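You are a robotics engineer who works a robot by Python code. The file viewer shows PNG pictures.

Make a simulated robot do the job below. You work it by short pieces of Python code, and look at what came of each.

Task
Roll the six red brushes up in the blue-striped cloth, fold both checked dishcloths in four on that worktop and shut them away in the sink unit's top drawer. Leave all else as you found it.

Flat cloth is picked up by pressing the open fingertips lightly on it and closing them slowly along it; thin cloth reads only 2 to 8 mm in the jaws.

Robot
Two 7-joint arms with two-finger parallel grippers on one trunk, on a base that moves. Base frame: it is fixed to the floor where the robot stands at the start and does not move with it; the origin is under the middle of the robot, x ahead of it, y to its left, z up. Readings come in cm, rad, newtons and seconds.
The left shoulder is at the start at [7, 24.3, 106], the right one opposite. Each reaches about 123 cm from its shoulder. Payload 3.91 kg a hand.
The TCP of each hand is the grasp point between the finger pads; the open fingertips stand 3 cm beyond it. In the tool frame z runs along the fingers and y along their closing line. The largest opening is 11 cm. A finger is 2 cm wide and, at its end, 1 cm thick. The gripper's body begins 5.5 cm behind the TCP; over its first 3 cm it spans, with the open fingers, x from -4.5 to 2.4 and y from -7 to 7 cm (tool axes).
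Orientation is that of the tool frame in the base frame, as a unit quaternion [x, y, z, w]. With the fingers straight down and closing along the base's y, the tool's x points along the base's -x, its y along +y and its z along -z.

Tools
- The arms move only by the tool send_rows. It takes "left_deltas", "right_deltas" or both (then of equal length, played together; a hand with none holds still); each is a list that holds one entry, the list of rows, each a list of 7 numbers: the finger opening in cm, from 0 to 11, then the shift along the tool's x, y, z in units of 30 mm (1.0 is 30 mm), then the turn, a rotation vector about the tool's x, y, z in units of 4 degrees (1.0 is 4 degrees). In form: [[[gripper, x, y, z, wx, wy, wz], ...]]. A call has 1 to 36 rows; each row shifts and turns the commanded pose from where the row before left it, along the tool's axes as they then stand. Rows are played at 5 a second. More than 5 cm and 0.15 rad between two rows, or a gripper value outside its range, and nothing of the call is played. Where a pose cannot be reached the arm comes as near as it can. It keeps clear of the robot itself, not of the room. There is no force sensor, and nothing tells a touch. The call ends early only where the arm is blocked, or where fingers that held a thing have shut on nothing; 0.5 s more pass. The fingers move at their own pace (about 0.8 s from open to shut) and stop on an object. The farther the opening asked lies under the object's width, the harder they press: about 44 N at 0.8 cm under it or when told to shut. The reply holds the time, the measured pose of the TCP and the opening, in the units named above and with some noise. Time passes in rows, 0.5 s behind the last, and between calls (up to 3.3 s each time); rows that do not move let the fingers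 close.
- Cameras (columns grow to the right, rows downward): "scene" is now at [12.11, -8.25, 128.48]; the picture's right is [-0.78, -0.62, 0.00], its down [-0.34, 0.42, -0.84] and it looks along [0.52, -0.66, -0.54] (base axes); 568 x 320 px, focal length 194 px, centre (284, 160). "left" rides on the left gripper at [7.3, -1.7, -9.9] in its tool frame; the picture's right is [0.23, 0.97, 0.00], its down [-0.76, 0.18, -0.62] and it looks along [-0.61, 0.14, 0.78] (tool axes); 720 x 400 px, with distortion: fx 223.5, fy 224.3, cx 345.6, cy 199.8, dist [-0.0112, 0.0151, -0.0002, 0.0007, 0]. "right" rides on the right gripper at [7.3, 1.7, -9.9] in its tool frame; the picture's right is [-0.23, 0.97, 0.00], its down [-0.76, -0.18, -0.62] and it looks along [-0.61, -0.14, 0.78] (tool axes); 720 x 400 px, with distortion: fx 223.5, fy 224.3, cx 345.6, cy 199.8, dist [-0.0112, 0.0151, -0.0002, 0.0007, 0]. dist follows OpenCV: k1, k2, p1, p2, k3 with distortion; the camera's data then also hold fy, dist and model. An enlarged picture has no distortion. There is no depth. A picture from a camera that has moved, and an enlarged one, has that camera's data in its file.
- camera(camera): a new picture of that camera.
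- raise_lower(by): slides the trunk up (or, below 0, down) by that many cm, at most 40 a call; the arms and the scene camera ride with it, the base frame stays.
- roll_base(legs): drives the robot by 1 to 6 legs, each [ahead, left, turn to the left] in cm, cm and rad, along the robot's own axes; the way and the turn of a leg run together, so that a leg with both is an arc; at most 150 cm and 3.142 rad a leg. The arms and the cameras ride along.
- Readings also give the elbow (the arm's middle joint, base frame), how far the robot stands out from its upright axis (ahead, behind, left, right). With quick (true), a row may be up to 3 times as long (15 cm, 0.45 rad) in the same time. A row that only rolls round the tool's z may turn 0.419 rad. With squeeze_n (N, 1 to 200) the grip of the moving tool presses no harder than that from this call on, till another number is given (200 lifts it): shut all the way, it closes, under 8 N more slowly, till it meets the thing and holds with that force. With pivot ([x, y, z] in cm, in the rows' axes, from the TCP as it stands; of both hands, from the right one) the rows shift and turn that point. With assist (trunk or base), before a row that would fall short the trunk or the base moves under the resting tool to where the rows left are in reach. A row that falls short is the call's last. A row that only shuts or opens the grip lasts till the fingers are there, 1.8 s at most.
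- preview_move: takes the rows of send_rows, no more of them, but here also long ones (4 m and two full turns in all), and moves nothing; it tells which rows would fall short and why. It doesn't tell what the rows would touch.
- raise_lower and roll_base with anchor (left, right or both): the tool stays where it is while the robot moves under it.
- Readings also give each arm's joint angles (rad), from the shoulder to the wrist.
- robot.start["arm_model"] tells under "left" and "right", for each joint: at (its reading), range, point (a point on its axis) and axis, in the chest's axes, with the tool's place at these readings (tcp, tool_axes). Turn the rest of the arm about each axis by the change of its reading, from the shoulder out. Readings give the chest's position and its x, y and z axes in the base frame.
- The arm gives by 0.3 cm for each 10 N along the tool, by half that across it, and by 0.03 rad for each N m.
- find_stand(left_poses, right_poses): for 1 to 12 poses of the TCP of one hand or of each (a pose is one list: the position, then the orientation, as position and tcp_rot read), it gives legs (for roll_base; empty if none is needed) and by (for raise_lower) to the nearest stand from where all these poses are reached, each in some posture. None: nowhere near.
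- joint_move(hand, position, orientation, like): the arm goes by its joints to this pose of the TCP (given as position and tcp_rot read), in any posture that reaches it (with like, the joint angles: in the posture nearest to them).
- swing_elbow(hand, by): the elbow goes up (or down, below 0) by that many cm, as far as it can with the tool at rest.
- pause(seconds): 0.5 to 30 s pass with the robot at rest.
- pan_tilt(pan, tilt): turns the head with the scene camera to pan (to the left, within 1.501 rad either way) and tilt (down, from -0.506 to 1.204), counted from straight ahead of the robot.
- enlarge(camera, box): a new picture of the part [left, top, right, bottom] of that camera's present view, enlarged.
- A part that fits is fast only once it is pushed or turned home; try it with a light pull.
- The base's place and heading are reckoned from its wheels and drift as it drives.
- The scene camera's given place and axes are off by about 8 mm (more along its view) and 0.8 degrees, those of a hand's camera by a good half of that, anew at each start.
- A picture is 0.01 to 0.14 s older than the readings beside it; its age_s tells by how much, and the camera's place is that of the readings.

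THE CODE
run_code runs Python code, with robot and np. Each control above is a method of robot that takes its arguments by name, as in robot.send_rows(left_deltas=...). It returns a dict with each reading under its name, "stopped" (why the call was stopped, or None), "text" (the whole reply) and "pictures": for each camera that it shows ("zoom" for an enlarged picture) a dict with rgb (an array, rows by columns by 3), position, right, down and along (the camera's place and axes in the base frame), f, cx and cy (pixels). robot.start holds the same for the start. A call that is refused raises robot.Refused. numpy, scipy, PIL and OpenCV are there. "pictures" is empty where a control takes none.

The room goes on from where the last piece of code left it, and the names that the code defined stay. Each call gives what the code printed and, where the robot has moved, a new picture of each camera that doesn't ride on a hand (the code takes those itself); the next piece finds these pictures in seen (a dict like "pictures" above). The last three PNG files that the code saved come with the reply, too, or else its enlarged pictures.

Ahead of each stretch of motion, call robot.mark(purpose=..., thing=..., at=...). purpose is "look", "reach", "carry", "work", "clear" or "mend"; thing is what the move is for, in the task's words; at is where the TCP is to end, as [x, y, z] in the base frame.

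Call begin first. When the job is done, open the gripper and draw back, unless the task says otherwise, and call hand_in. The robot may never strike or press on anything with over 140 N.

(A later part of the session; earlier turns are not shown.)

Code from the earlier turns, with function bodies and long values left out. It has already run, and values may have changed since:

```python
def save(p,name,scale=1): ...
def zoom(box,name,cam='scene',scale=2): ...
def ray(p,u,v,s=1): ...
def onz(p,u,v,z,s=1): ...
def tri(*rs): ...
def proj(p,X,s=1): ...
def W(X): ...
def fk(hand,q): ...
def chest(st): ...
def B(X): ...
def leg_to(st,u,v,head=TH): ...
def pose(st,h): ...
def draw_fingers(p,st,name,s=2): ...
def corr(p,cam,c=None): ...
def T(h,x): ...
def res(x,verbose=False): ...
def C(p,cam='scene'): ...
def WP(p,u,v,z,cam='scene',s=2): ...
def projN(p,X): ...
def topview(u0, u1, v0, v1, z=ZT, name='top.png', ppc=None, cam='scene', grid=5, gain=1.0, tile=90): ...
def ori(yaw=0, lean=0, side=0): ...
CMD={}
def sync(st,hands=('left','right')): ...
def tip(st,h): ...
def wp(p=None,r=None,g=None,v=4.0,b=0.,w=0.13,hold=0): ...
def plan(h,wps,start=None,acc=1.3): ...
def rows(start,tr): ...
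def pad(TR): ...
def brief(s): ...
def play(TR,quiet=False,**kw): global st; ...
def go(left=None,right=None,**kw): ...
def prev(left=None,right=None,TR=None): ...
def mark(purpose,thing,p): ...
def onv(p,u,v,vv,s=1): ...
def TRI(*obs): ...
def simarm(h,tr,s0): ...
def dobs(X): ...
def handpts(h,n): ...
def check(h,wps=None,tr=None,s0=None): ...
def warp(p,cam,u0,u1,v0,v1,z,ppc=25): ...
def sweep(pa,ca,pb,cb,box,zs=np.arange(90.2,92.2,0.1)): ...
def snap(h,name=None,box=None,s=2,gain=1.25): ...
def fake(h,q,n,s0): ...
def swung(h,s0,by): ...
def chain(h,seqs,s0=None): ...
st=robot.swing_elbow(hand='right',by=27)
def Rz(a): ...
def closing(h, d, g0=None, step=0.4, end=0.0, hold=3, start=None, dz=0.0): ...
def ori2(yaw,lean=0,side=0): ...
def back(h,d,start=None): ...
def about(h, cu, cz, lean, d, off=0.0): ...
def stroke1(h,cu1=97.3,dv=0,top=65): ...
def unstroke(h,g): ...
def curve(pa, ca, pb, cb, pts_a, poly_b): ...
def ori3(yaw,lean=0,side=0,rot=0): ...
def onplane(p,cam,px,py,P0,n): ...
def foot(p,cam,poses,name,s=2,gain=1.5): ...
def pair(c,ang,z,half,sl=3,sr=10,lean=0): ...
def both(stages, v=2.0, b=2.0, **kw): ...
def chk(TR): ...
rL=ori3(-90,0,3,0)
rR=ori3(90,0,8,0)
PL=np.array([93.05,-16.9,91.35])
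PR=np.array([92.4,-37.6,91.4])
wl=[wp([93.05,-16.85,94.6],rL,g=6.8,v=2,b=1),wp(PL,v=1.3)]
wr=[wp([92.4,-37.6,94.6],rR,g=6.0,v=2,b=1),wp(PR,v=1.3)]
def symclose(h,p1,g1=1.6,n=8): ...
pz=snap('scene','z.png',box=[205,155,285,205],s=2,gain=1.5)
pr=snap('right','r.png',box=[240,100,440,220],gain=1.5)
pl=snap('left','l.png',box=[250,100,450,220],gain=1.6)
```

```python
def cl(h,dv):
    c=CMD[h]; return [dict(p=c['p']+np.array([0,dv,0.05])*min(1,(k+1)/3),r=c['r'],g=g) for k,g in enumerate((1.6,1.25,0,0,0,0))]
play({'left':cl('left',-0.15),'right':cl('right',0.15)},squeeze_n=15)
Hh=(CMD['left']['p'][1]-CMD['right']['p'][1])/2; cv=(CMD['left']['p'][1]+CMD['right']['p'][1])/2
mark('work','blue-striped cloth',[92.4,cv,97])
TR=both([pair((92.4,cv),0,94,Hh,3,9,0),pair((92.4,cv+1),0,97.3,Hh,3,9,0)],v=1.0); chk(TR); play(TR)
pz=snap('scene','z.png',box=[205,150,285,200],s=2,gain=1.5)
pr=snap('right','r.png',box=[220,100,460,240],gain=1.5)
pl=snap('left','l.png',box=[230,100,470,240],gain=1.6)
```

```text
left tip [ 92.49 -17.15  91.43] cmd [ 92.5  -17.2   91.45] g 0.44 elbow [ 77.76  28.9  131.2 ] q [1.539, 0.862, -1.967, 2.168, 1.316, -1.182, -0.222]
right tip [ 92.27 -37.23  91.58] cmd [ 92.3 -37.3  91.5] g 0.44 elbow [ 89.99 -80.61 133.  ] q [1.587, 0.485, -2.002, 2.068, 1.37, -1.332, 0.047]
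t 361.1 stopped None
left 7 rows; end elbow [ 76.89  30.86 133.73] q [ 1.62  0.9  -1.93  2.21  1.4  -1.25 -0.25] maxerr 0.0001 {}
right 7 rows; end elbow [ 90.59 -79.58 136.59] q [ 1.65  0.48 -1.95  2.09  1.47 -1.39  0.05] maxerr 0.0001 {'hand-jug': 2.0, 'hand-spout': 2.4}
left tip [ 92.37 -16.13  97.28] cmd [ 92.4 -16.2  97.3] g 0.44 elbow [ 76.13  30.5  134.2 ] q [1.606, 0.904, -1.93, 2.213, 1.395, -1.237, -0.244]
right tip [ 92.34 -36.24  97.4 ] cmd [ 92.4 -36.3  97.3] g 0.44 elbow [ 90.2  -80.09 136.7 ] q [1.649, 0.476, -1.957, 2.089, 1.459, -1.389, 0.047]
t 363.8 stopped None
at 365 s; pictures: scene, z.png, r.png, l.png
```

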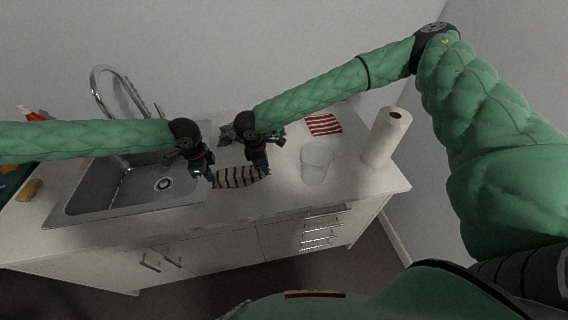

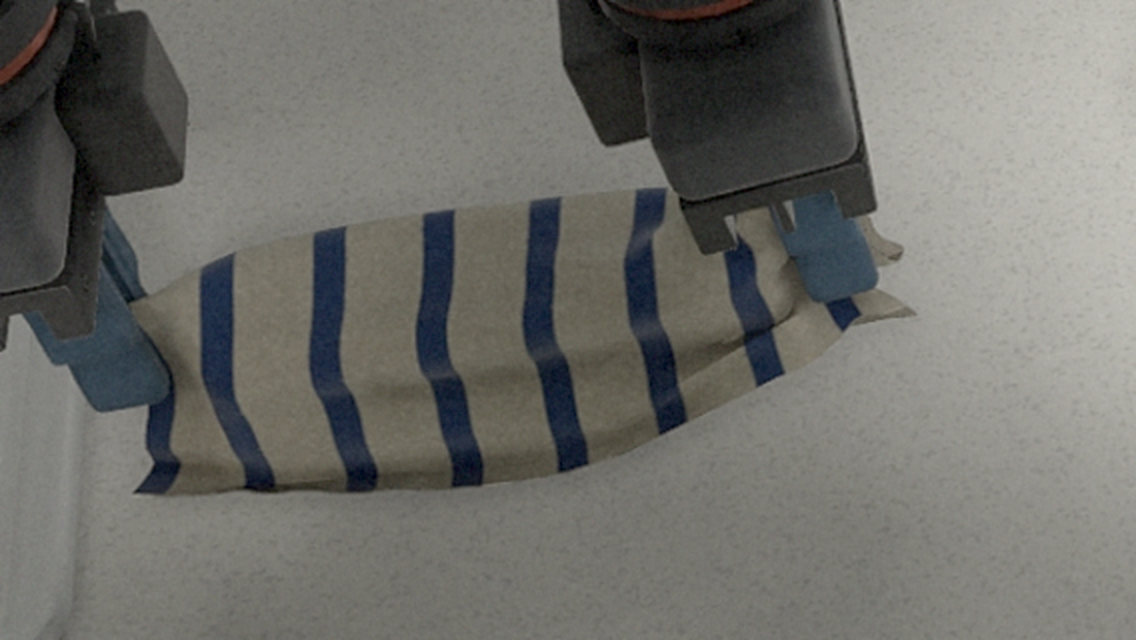

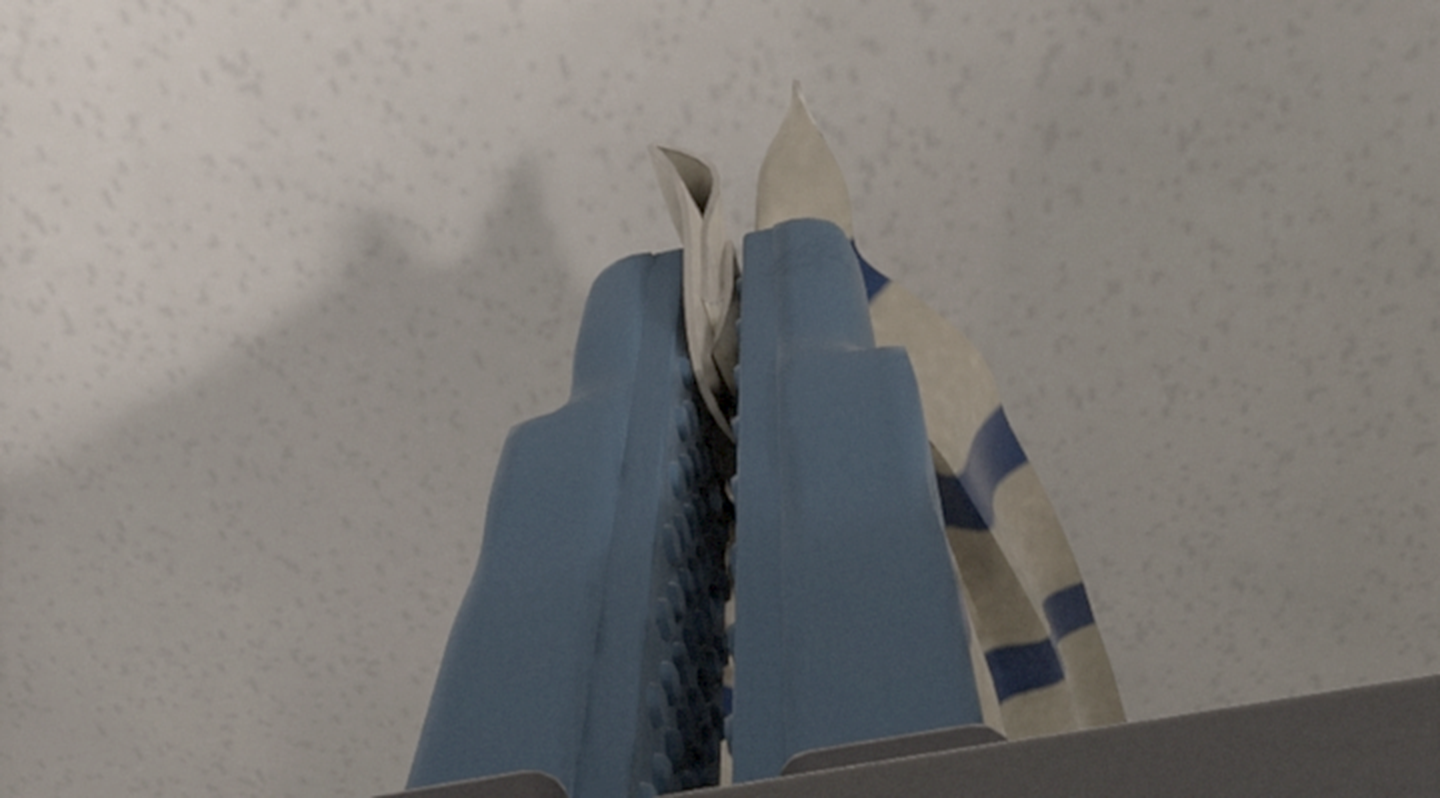

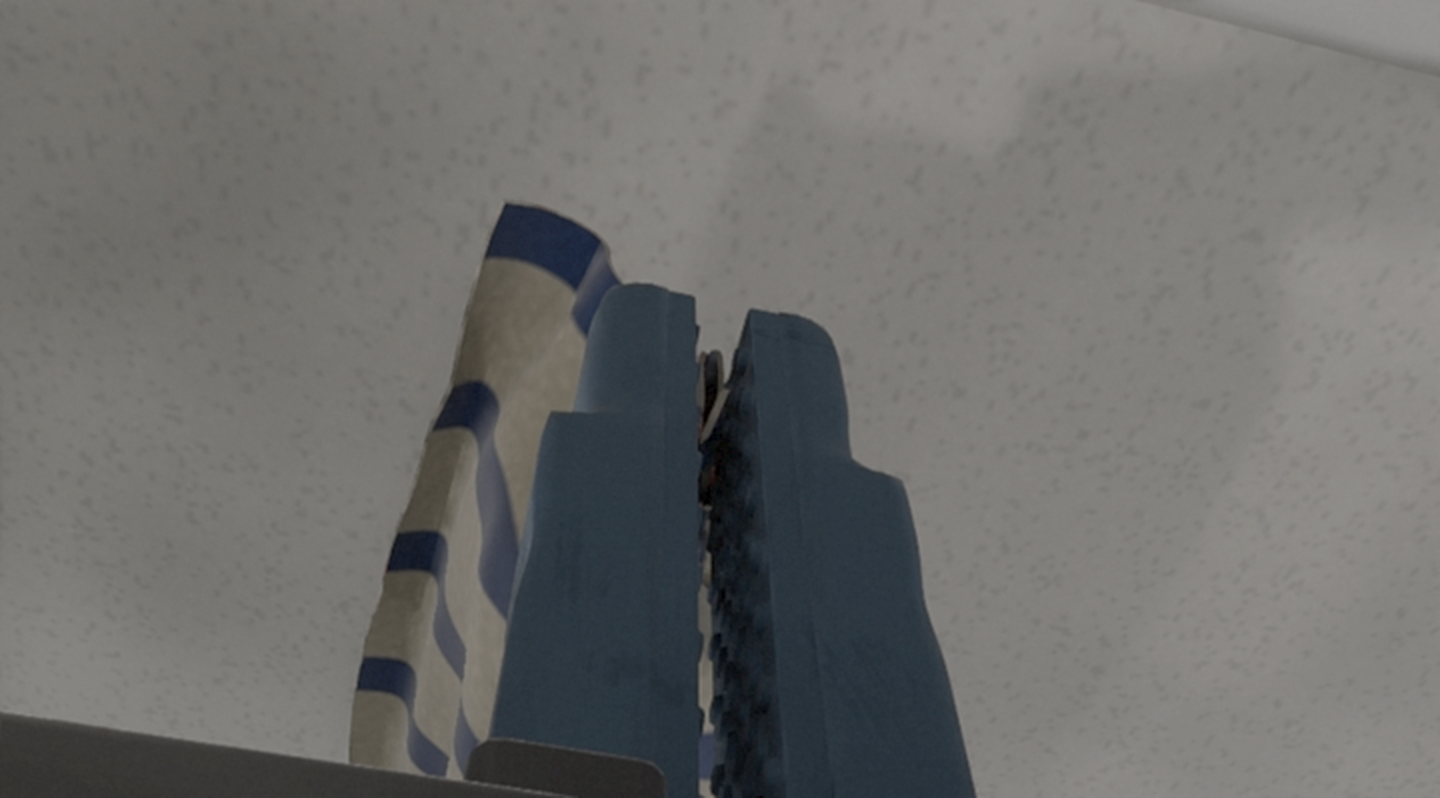

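```python
for nm,a,b in (('L corner',(134,492),(506,204)),('L s2 edge',(246,489),(452,386)),('L s3',(346,490),(398,532)),('L s4',(452,487),(363,658)),('L bend',(153,460),(601,240))):
    print(nm,TRI(('scene',pz,*a),('left',pl,*b)))
for nm,a,b in (('R corner',(916,314),(796,80)),('R s7',(785,371),(1001,405)),('R s6',(688,421),(1083,583))):
    print(nm,TRI(('scene',pz,*a),('right',pr,*b)))
print(np.round(WP(pz,545,199,98.5),1),np.round(WP(pz,545,199,97.5),1))
pl2=snap('left','l.png',box=[320,140,380,200],gain=2.0)
```

```text
L corner (array([ 89.64, -15.76,  95.16]), [0.04, 0.04])
L s2 edge (array([ 89.3 , -18.78,  94.9 ]), [0.01, 0.01])
L s3 (array([ 88.77, -21.6 ,  94.9 ]), [0.02, 0.02])
L s4 (array([ 88.4 , -24.57,  94.82]), [0.05, 0.05])
L bend (array([ 90.86, -16.12,  94.86]), [0.03, 0.03])
R corner (array([ 91.31, -38.3 ,  95.74]), [0.06, 0.06])
R s7 (array([ 89.68, -34.29,  96.15]), [0.04, 0.04])
R s6 (array([ 88.88, -31.35,  95.58]), [0.06, 0.06])
[ 95.4 -28.1  98.5] [ 96.3 -28.   97.5]
at 366 s; pictures: l.png
```

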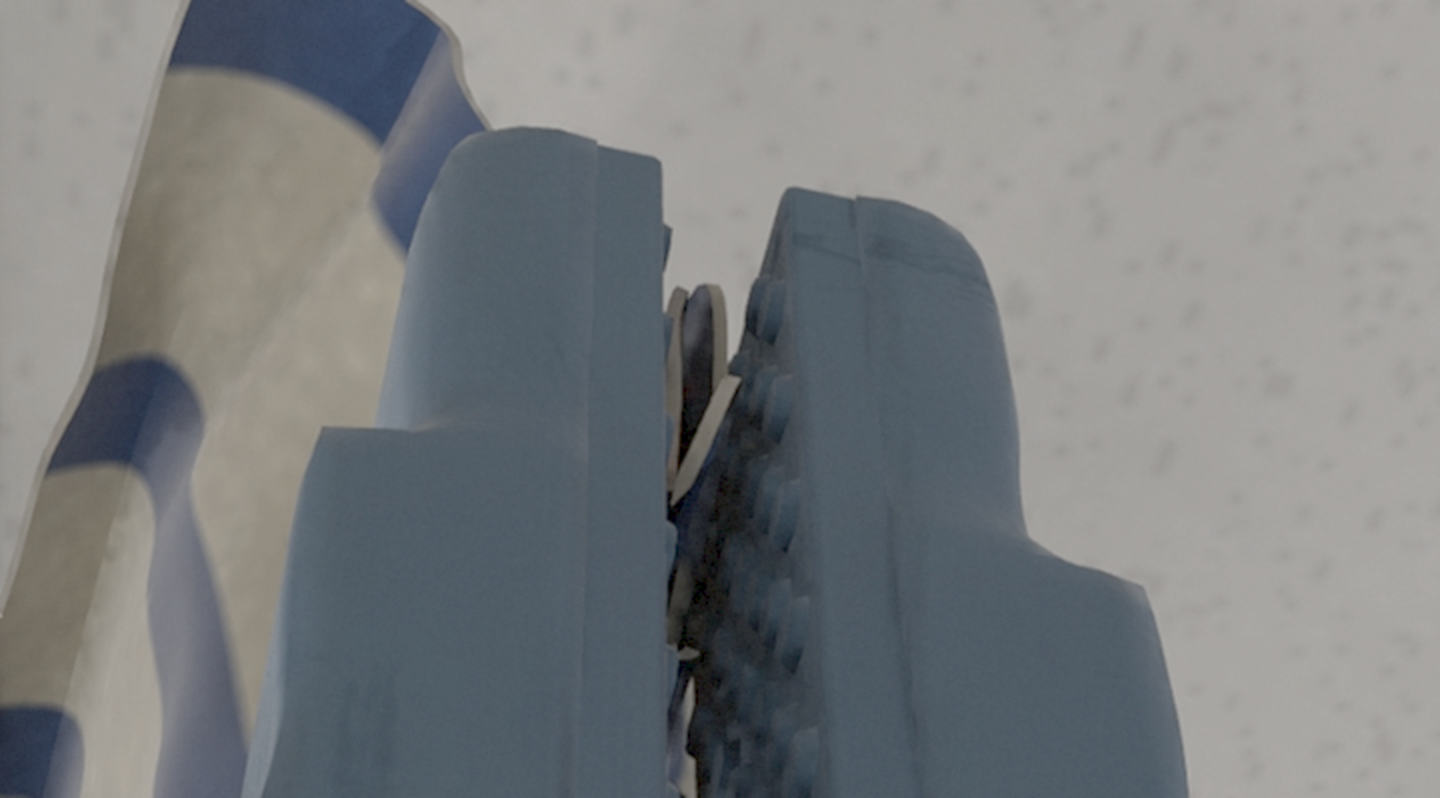

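```python
for h in ('left','right'): print(h,[j['range'] for j in robot.start['arm_model'][h]['joints']] if 'joints' in robot.start['arm_model'][h] else robot.start['arm_model'][h].keys())
for cv2_,ln in ((-1.5,40),(8.5,35),(8.5,50)):
    TR=both([pair((91,cv2_),0,97.0,Hh,3,3,ln),pair((89,cv2_),0,95,Hh,3,3,ln),pair((83,cv2_),0,92.8,Hh,3,3,ln)],v=2.0); chk(TR)
pl=snap('left','l.png',gain=1.6)
```

```text
left dict_keys(['at', 'range', 'point', 'axis', 'slides', 'tcp', 'tool_axes'])
right dict_keys(['at', 'range', 'point', 'axis', 'slides', 'tcp', 'tool_axes'])
left 18 rows; end elbow [ 39.62  44.72 131.82] q [ 1.45  1.64 -2.14  2.47  0.25 -0.81 -0.21] maxerr 0.0001 {}
right 18 rows; end elbow [ 94.06 -47.43 131.4 ] q [ 1.55 -0.13 -2.06  2.06  0.82 -1.67  0.78] maxerr 0.0001 {'hand-jug': 6.8, 'hand-spout': 6.9}
left 23 rows; end elbow [ 31.12  43.89 132.03] q [ 1.55  1.8  -2.12  2.35  0.66 -0.69 -0.66] maxerr 0.0001 {}
right 23 rows; end elbow [ 92.06 -40.01 131.83] q [ 1.56 -0.27 -2.01  1.85  0.96 -1.57  0.7 ] maxerr 0.0001 {'hand-jug': 6.9, 'hand-spout': 7.1}
left 23 rows; end elbow [ 28.74  43.4  131.77] q [ 1.55  1.84 -2.24  2.35  0.06 -0.52 -0.22] maxerr 0.0001 {}
right 23 rows; end elbow [ 90.61 -36.4  131.21] q [ 1.55 -0.34 -2.09  1.85  0.78 -1.74  0.81] maxerr 0.0001 {'hand-jug': 6.9, 'hand-spout': 7.0}
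at 366 s; pictures: l.png
```

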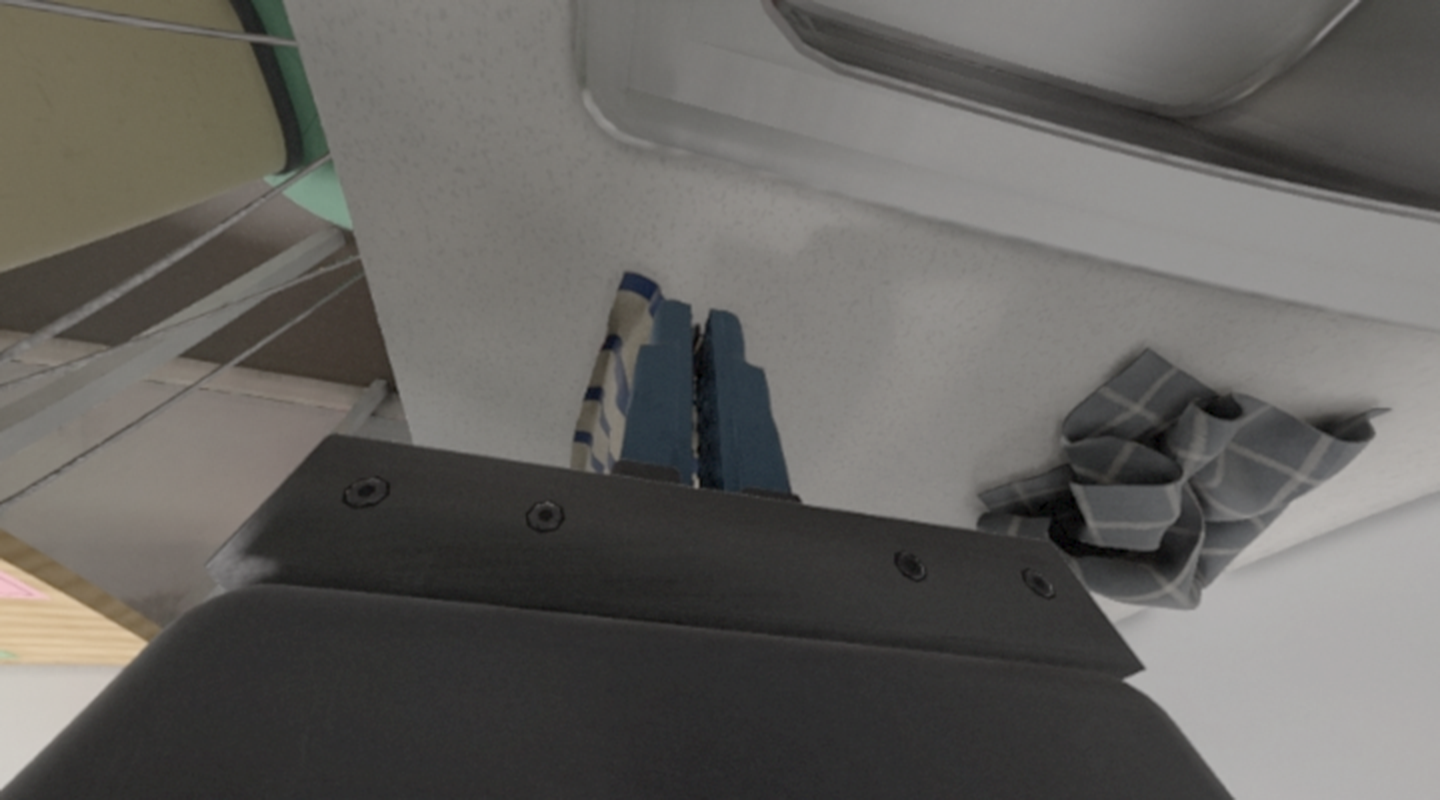

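```python
print(robot.start['arm_model']['left']['range'])
c=-1.5
TR=both([pair((89.5,-12),0,98.2,Hh,3,4,20),pair((86.9,c),0,97.0,Hh,3,0,45)],v=2.5,b=5); chk(TR)
mark('carry','rolled-up brushes',[83,c,92])
r_=robot.preview_move(left_deltas=[rows(CMD['left'],TR['left'])],right_deltas=[rows(CMD['right'],TR['right'])]); print(r_['text'][:600])
```

```text
[[-1.15192, 2.96706], [-0.40143, 2.56563], [-2.56563, 2.56563], [0.03491, 2.51327], [-2.86234, 2.86234], [-2.00713, 2.00713], [-3.00197, 3.00197]]
left 13 rows; end elbow [ 40.18  44.73 131.89] q [ 1.51  1.63 -2.1   2.47  0.27 -0.82 -0.22] maxerr 0.0001 {}
right 13 rows; end elbow [ 94.46 -49.29 135.42] q [ 1.63 -0.09 -2.05  2.07  0.76 -1.64  0.76] maxerr 0.0001 {'hand-jug': 6.6, 'hand-spout': 6.8}
every row is in reach
at 366 s; pictures: scene
```

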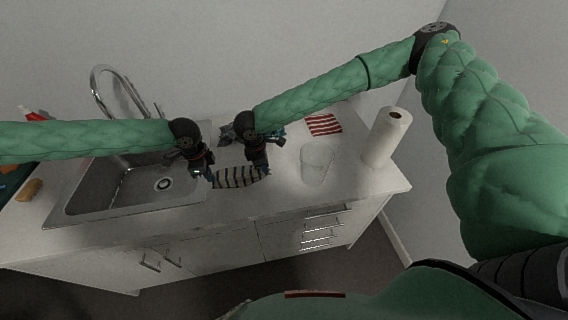

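```python
c=1.5
TR=both([pair((89.5,-11),0,98.2,Hh,3,4,18),pair((86.9,c),0,97.0,Hh,3,0,45)],v=2.5,b=5); chk(TR)
mark('carry','rolled-up brushes',[83,c,92])
play(TR)
ps=snap('scene','s.png',box=[120,130,280,240],s=2,gain=1.6)
pr=snap('right','r.png',box=[200,80,500,250],gain=1.5)
pl=snap('left','l.png',box=[200,80,500,250],gain=1.6)
```

```text
left 14 rows; end elbow [ 37.03  44.62 131.99] q [ 1.53  1.69 -2.1   2.44  0.33 -0.75 -0.3 ] maxerr 0.0001 {}
right 14 rows; end elbow [ 93.94 -46.53 135.56] q [ 1.63 -0.14 -2.04  2.02  0.79 -1.63  0.75] maxerr 0.0001 {'hand-jug': 6.7, 'hand-spout': 6.9}
left tip [86.77 11.56 96.98] cmd [86.9  11.55 97.  ] g 0.44 elbow [ 37.25  43.99 132.5 ] q [1.508, 1.677, -2.084, 2.436, 0.307, -0.757, -0.271]
right tip [86.77 -8.5  97.13] cmd [86.9  -8.55 97.  ] g 0.44 elbow [ 93.56 -47.82 135.5 ] q [1.627, -0.134, -2.039, 2.026, 0.778, -1.627, 0.749]
t 369.9 stopped None
at 370 s; pictures: scene, s.png, r.png, l.png
```

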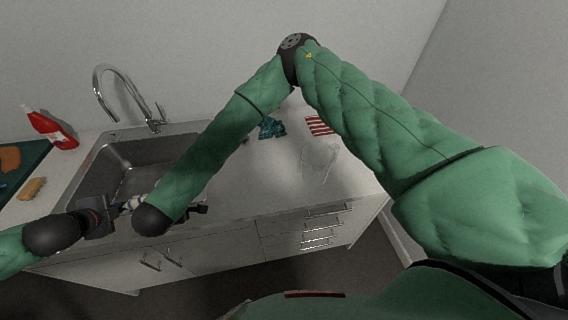

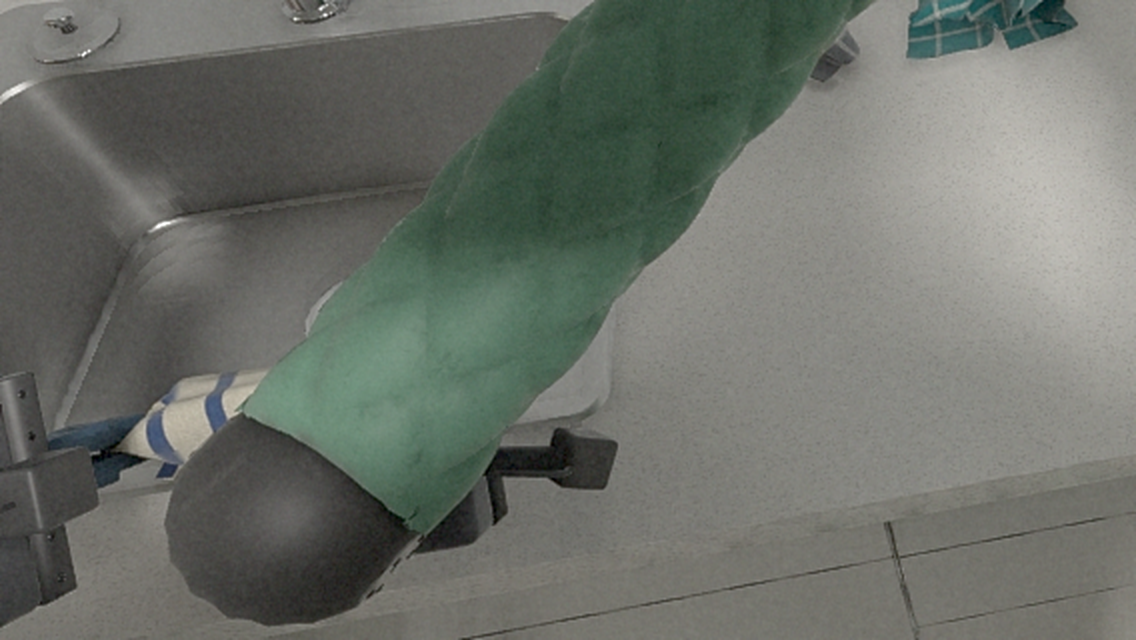

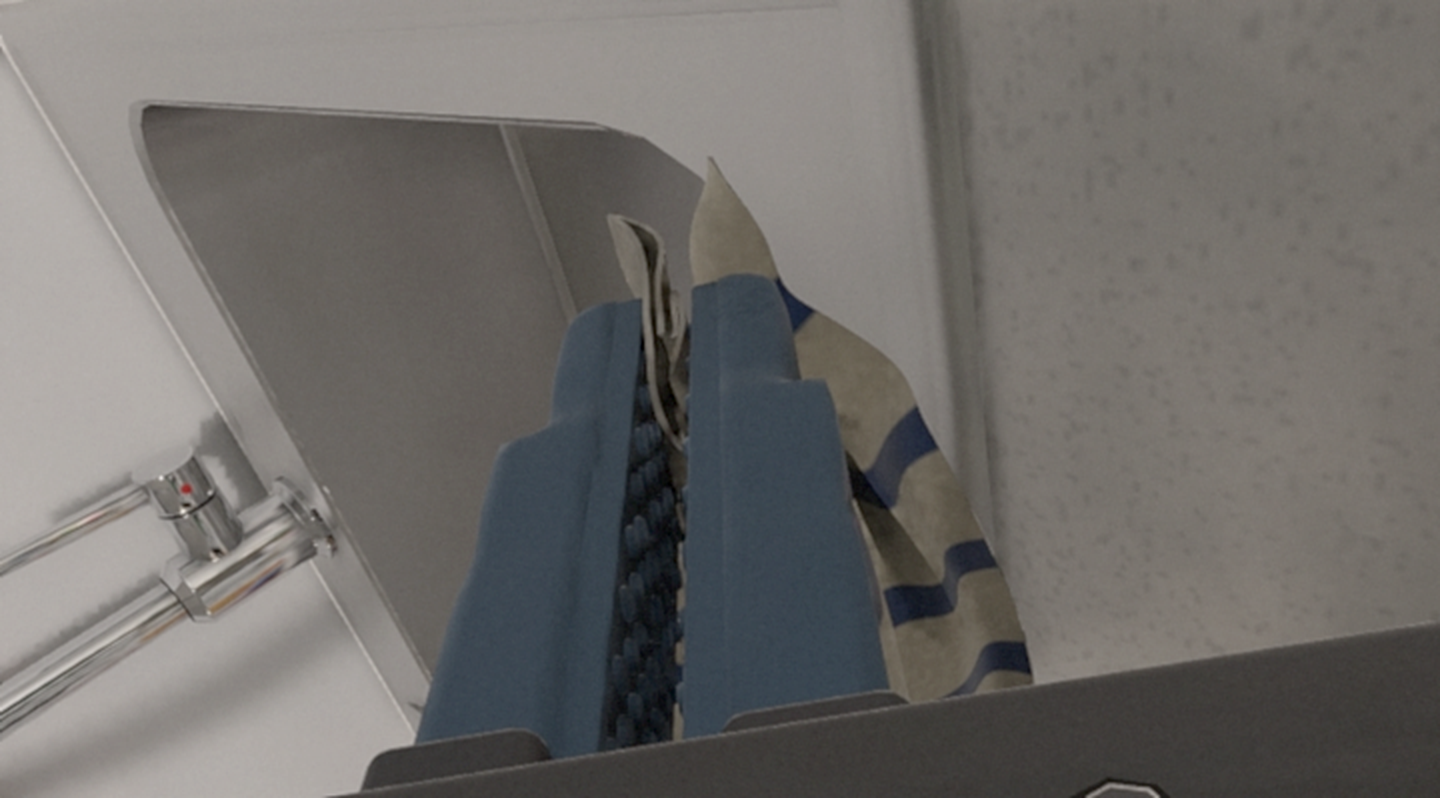

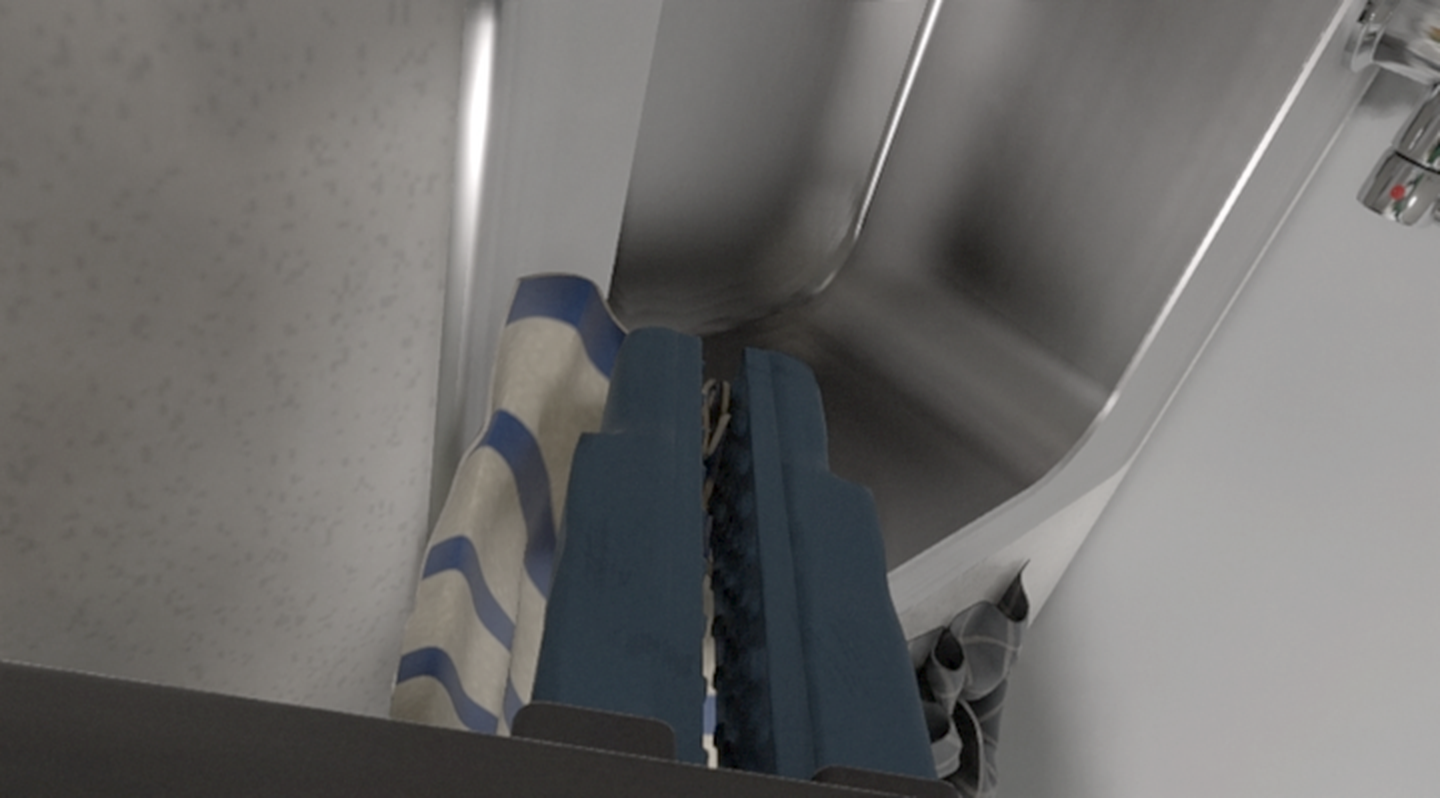

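```python
TR=both([pair((86.2,c),0,95.0,Hh,3,0,45),pair((83.2,c),0,93.5,Hh,3,0,45),pair((81.8,c),0,92.7,Hh,3,0,42)],v=0.7,b=1); chk(TR)
mark('work','rolled-up brushes',[82.7,c,92])
play(TR)
pr=snap('right','r.png',box=[200,80,500,250],gain=1.5)
pl=snap('left','l.png',box=[200,80,500,250],gain=1.6)
```

```text
left 11 rows; end elbow [ 35.45  45.09 131.85] q [ 1.45  1.71 -2.16  2.45  0.21 -0.74 -0.24] maxerr 0.0001 {}
right 11 rows; end elbow [ 93.11 -44.48 131.51] q [ 1.55 -0.17 -2.07  2.04  0.77 -1.65  0.81] maxerr 0.0001 {}
left tip [81.73 11.54 92.7 ] cmd [81.8  11.55 92.7 ] g 0.44 elbow [ 35.55  43.93 132.8 ] q [1.422, 1.705, -2.133, 2.456, 0.192, -0.742, -0.209]
right tip [81.75 -8.5  92.82] cmd [81.8  -8.55 92.7 ] g 0.44 elbow [ 93.05 -45.54 131.5 ] q [1.555, -0.178, -2.073, 2.039, 0.771, -1.651, 0.812]
t 373.1 stopped None
at 374 s; pictures: scene, r.png, l.png
```

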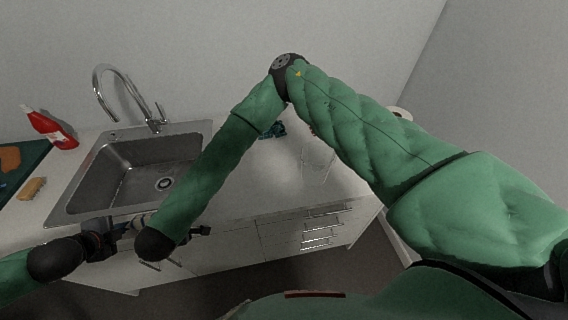

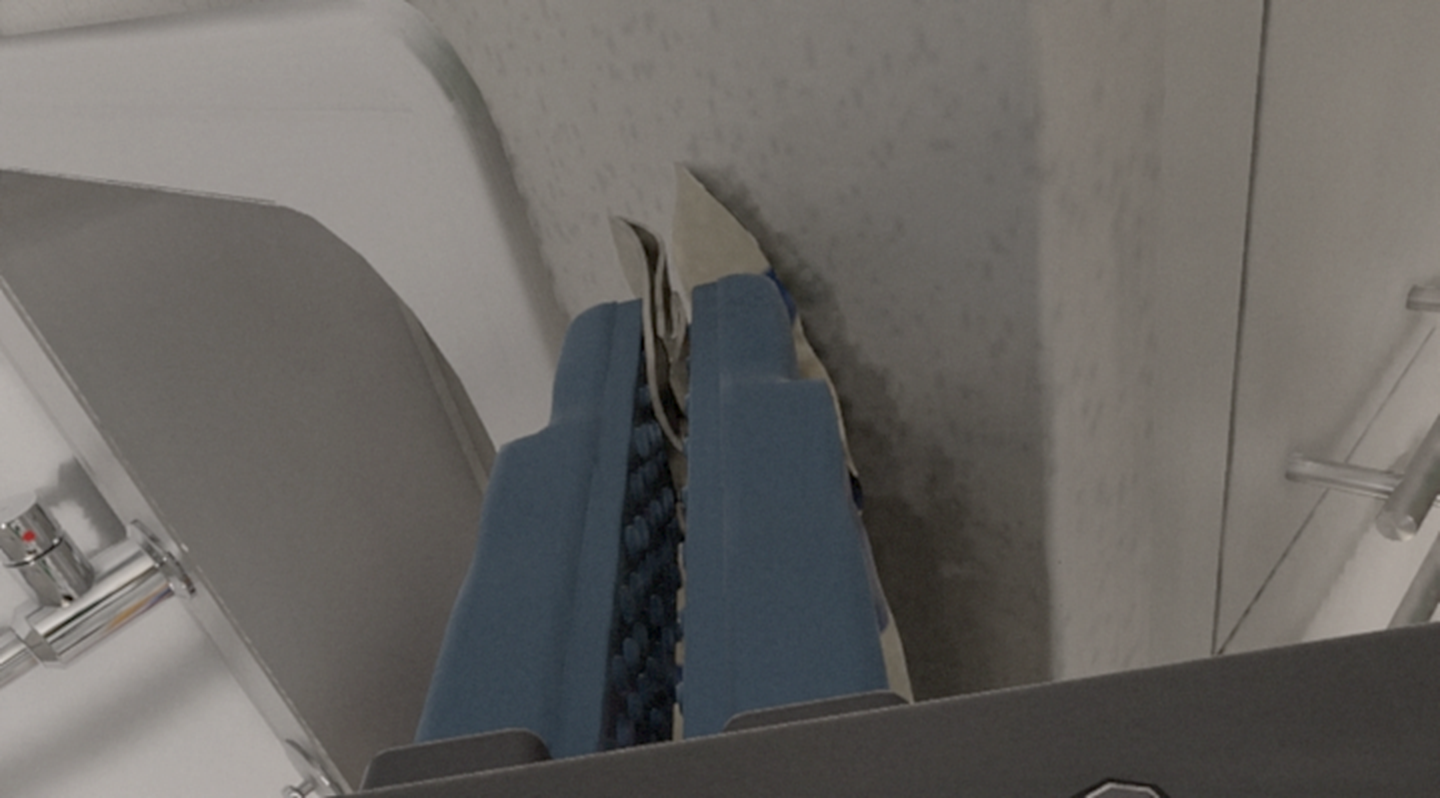

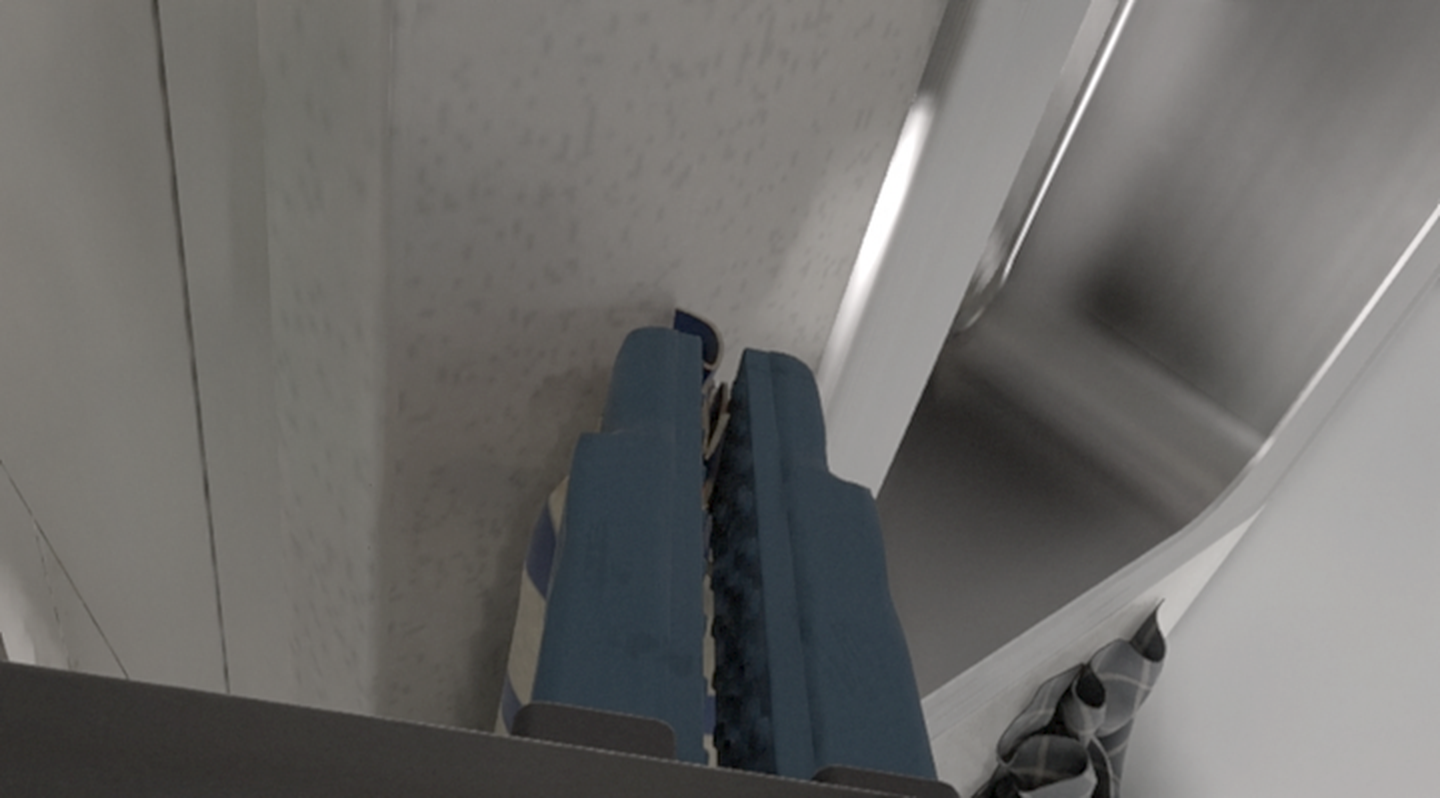

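```python
TR=both([pair((82.4,c),0,92.35,Hh,3,0,25)],v=0.6)
for h,sg in (('left',1),('right',-1)):
    e=TR[h][-1]
    TR[h]+=plan(h,[wp(g=1.5,hold=2),wp(g=3.2,hold=2),wp(e['p']+[-0.3,sg*1.5,1.2],v=0.8,b=0.8),wp(e['p']+[0,sg*3.0,6.5],ori3(-90*sg,10,3*sg,0),v=2)],start=e)
chk(TR)
mark('clear','rolled-up brushes',[82.4,c,99])
play(TR)
ps=snap('scene','s.png',box=[110,170,220,245],s=2,gain=1.6)
pr=snap('right','r.png',box=[220,110,480,260],gain=1.5)
pl=snap('left','l.png',box=[220,110,480,260],gain=1.6)
```

```text
left 14 rows; end elbow [ 39.2   45.31 132.34] q [ 1.52  1.65 -1.84  2.35  1.26 -1.19 -0.83] maxerr 0.0001 {}
right 14 rows; end elbow [ 94.65 -58.2  132.16] q [ 1.55  0.09 -1.82  2.06  1.24 -1.38  0.46] maxerr 0.0001 {}
left tip [82.26 14.57 98.87] cmd [82.4  14.55 98.85] g 3.23 elbow [ 38.62  44.13 133.3 ] q [1.48, 1.66, -1.798, 2.351, 1.267, -1.171, -0.836]
right tip [ 82.37 -11.5   98.98] cmd [ 82.4  -11.55  98.85] g 3.23 elbow [ 94.61 -59.19 132.  ] q [1.55, 0.084, -1.817, 2.058, 1.243, -1.384, 0.457]
t 382.1 stopped None
at 382 s; pictures: scene, s.png, r.png, l.png
```

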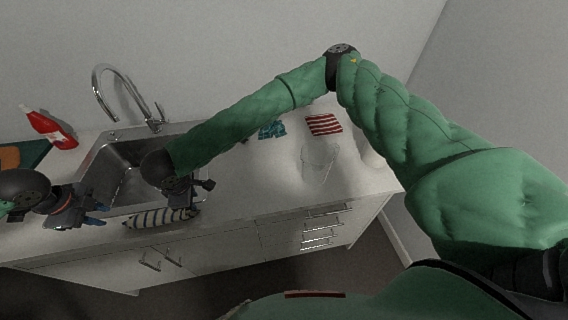

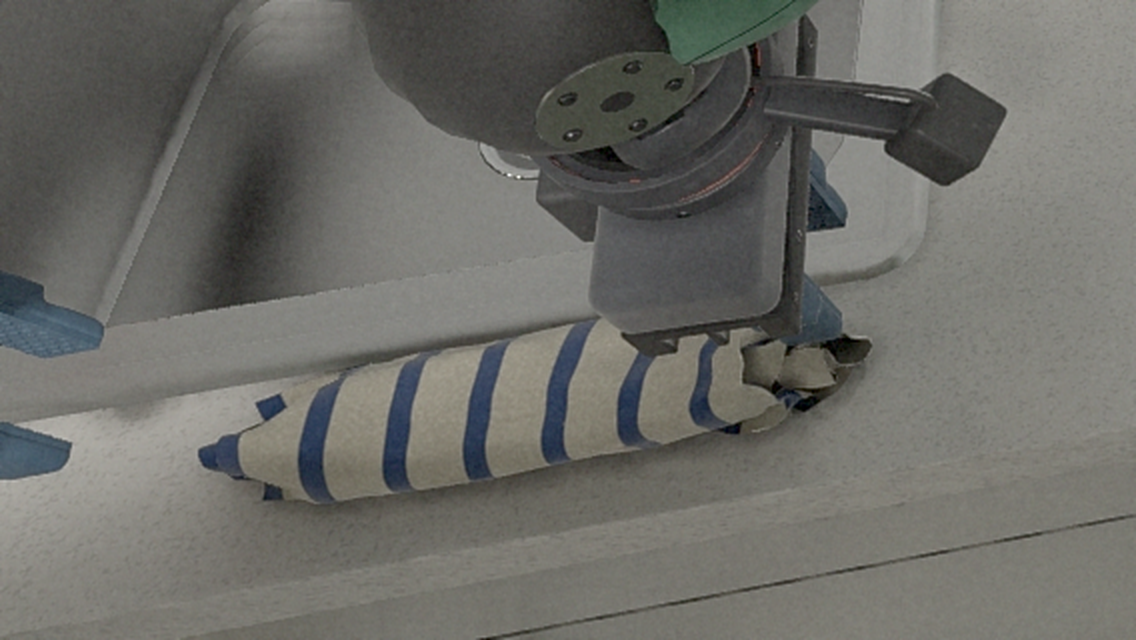

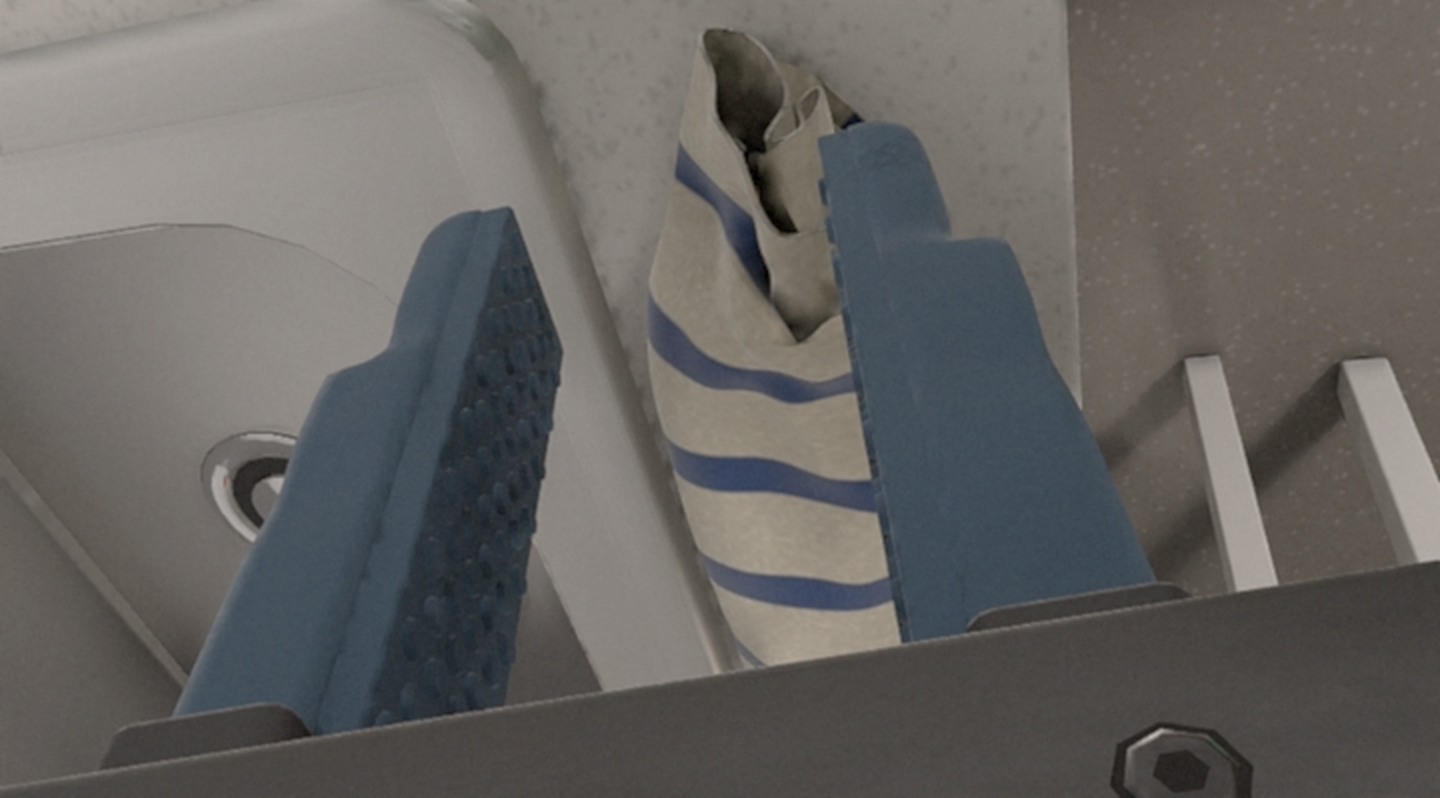

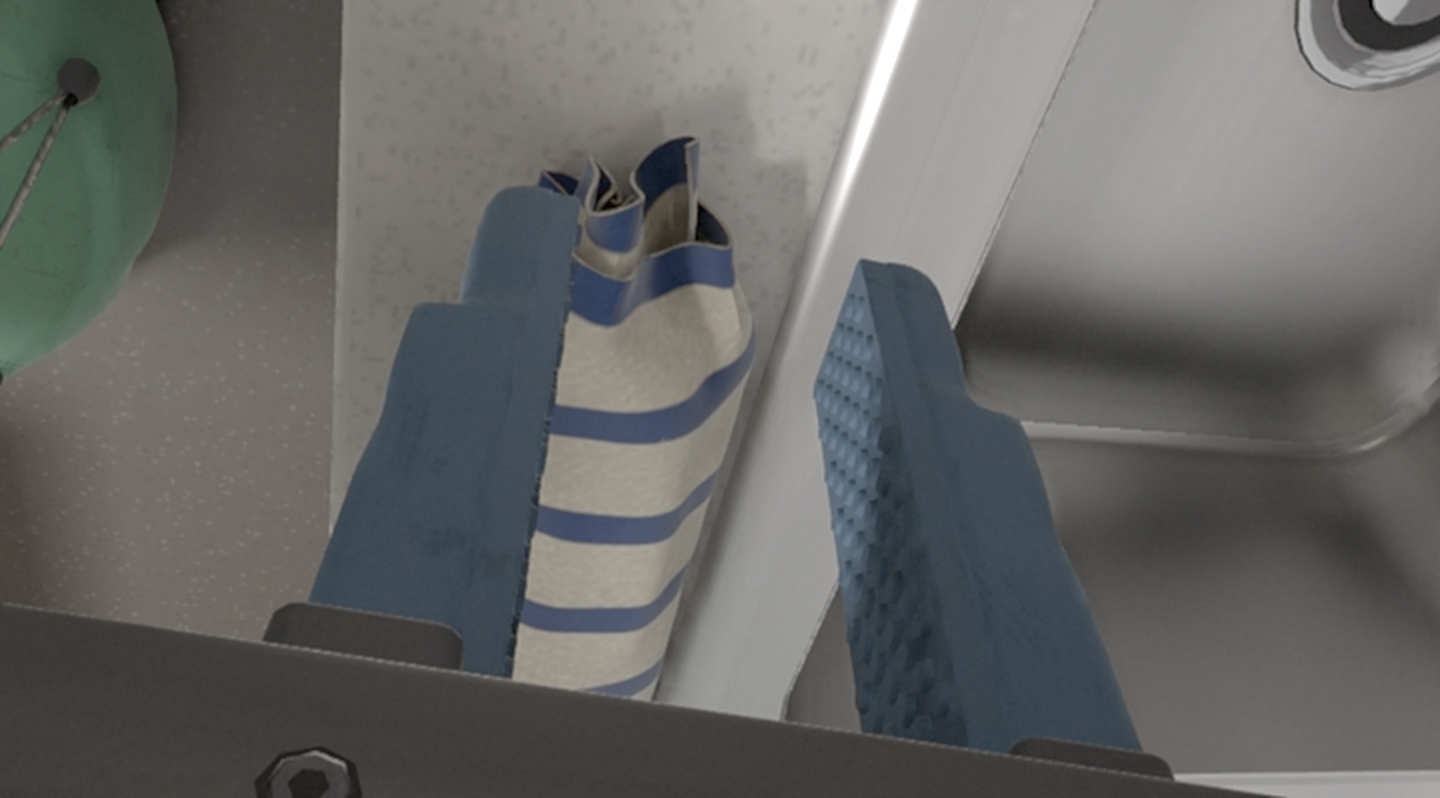

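```python
wl=[wp([95,0,102],b=6),wp([111.5,-13.5,100],ori3(-90,0,4,0),g=3.4)]
wr=[wp([95,-24,102],b=6),wp([111.5,-31,100],ori3(90,0,-2,0),g=3.4)]
sl=check('left',wl); sr=check('right',wr)
tl,tr_=plan('left',wl),plan('right',wr)
n=max(len(tl),len(tr_)); print([float(round(tl[min(i,len(tl)-1)]['p'][1]-tr_[min(i,len(tr_)-1)]['p'][1],1)) for i in range(n)])
mark('reach','grey checked dishcloth',[115,-22,91])
go(left=wl,right=wr)
pz=snap('scene','z.png',box=[210,108,300,160],s=2,gain=1.6)
pr=snap('right','r.png',box=[100,60,460,270],gain=1.6)
pl=snap('left','l.png',box=[260,60,620,270],gain=1.9)
```

```text
left 13 rows; end elbow [ 80.54  27.23 130.47] q [ 1.51  0.79 -1.71  1.77  1.53 -1.35 -0.6 ] maxerr 0.0001 {}
right 12 rows; end elbow [ 91.48 -76.15 133.6 ] q [ 1.57  0.42 -1.79  1.65  1.57 -1.31 -0.34] maxerr 0.0001 {}
[26.0, 25.8, 25.5, 25.2, 24.9, 24.4, 23.6, 22.7, 21.7, 20.7, 19.4, 18.3, 17.5]
left tip [111.48 -13.43 100.06] cmd [111.5 -13.5 100. ] g 3.23 elbow [ 79.86  26.74 132.  ] q [1.534, 0.81, -1.73, 1.791, 1.538, -1.333, -0.588]
right tip [111.49 -30.93 100.02] cmd [111.5 -31.  100. ] g 3.23 elbow [ 91.39 -77.21 133.5 ] q [1.574, 0.422, -1.784, 1.669, 1.56, -1.318, -0.319]
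t 385.1 stopped None
at 385 s; pictures: scene, z.png, r.png, l.png
```

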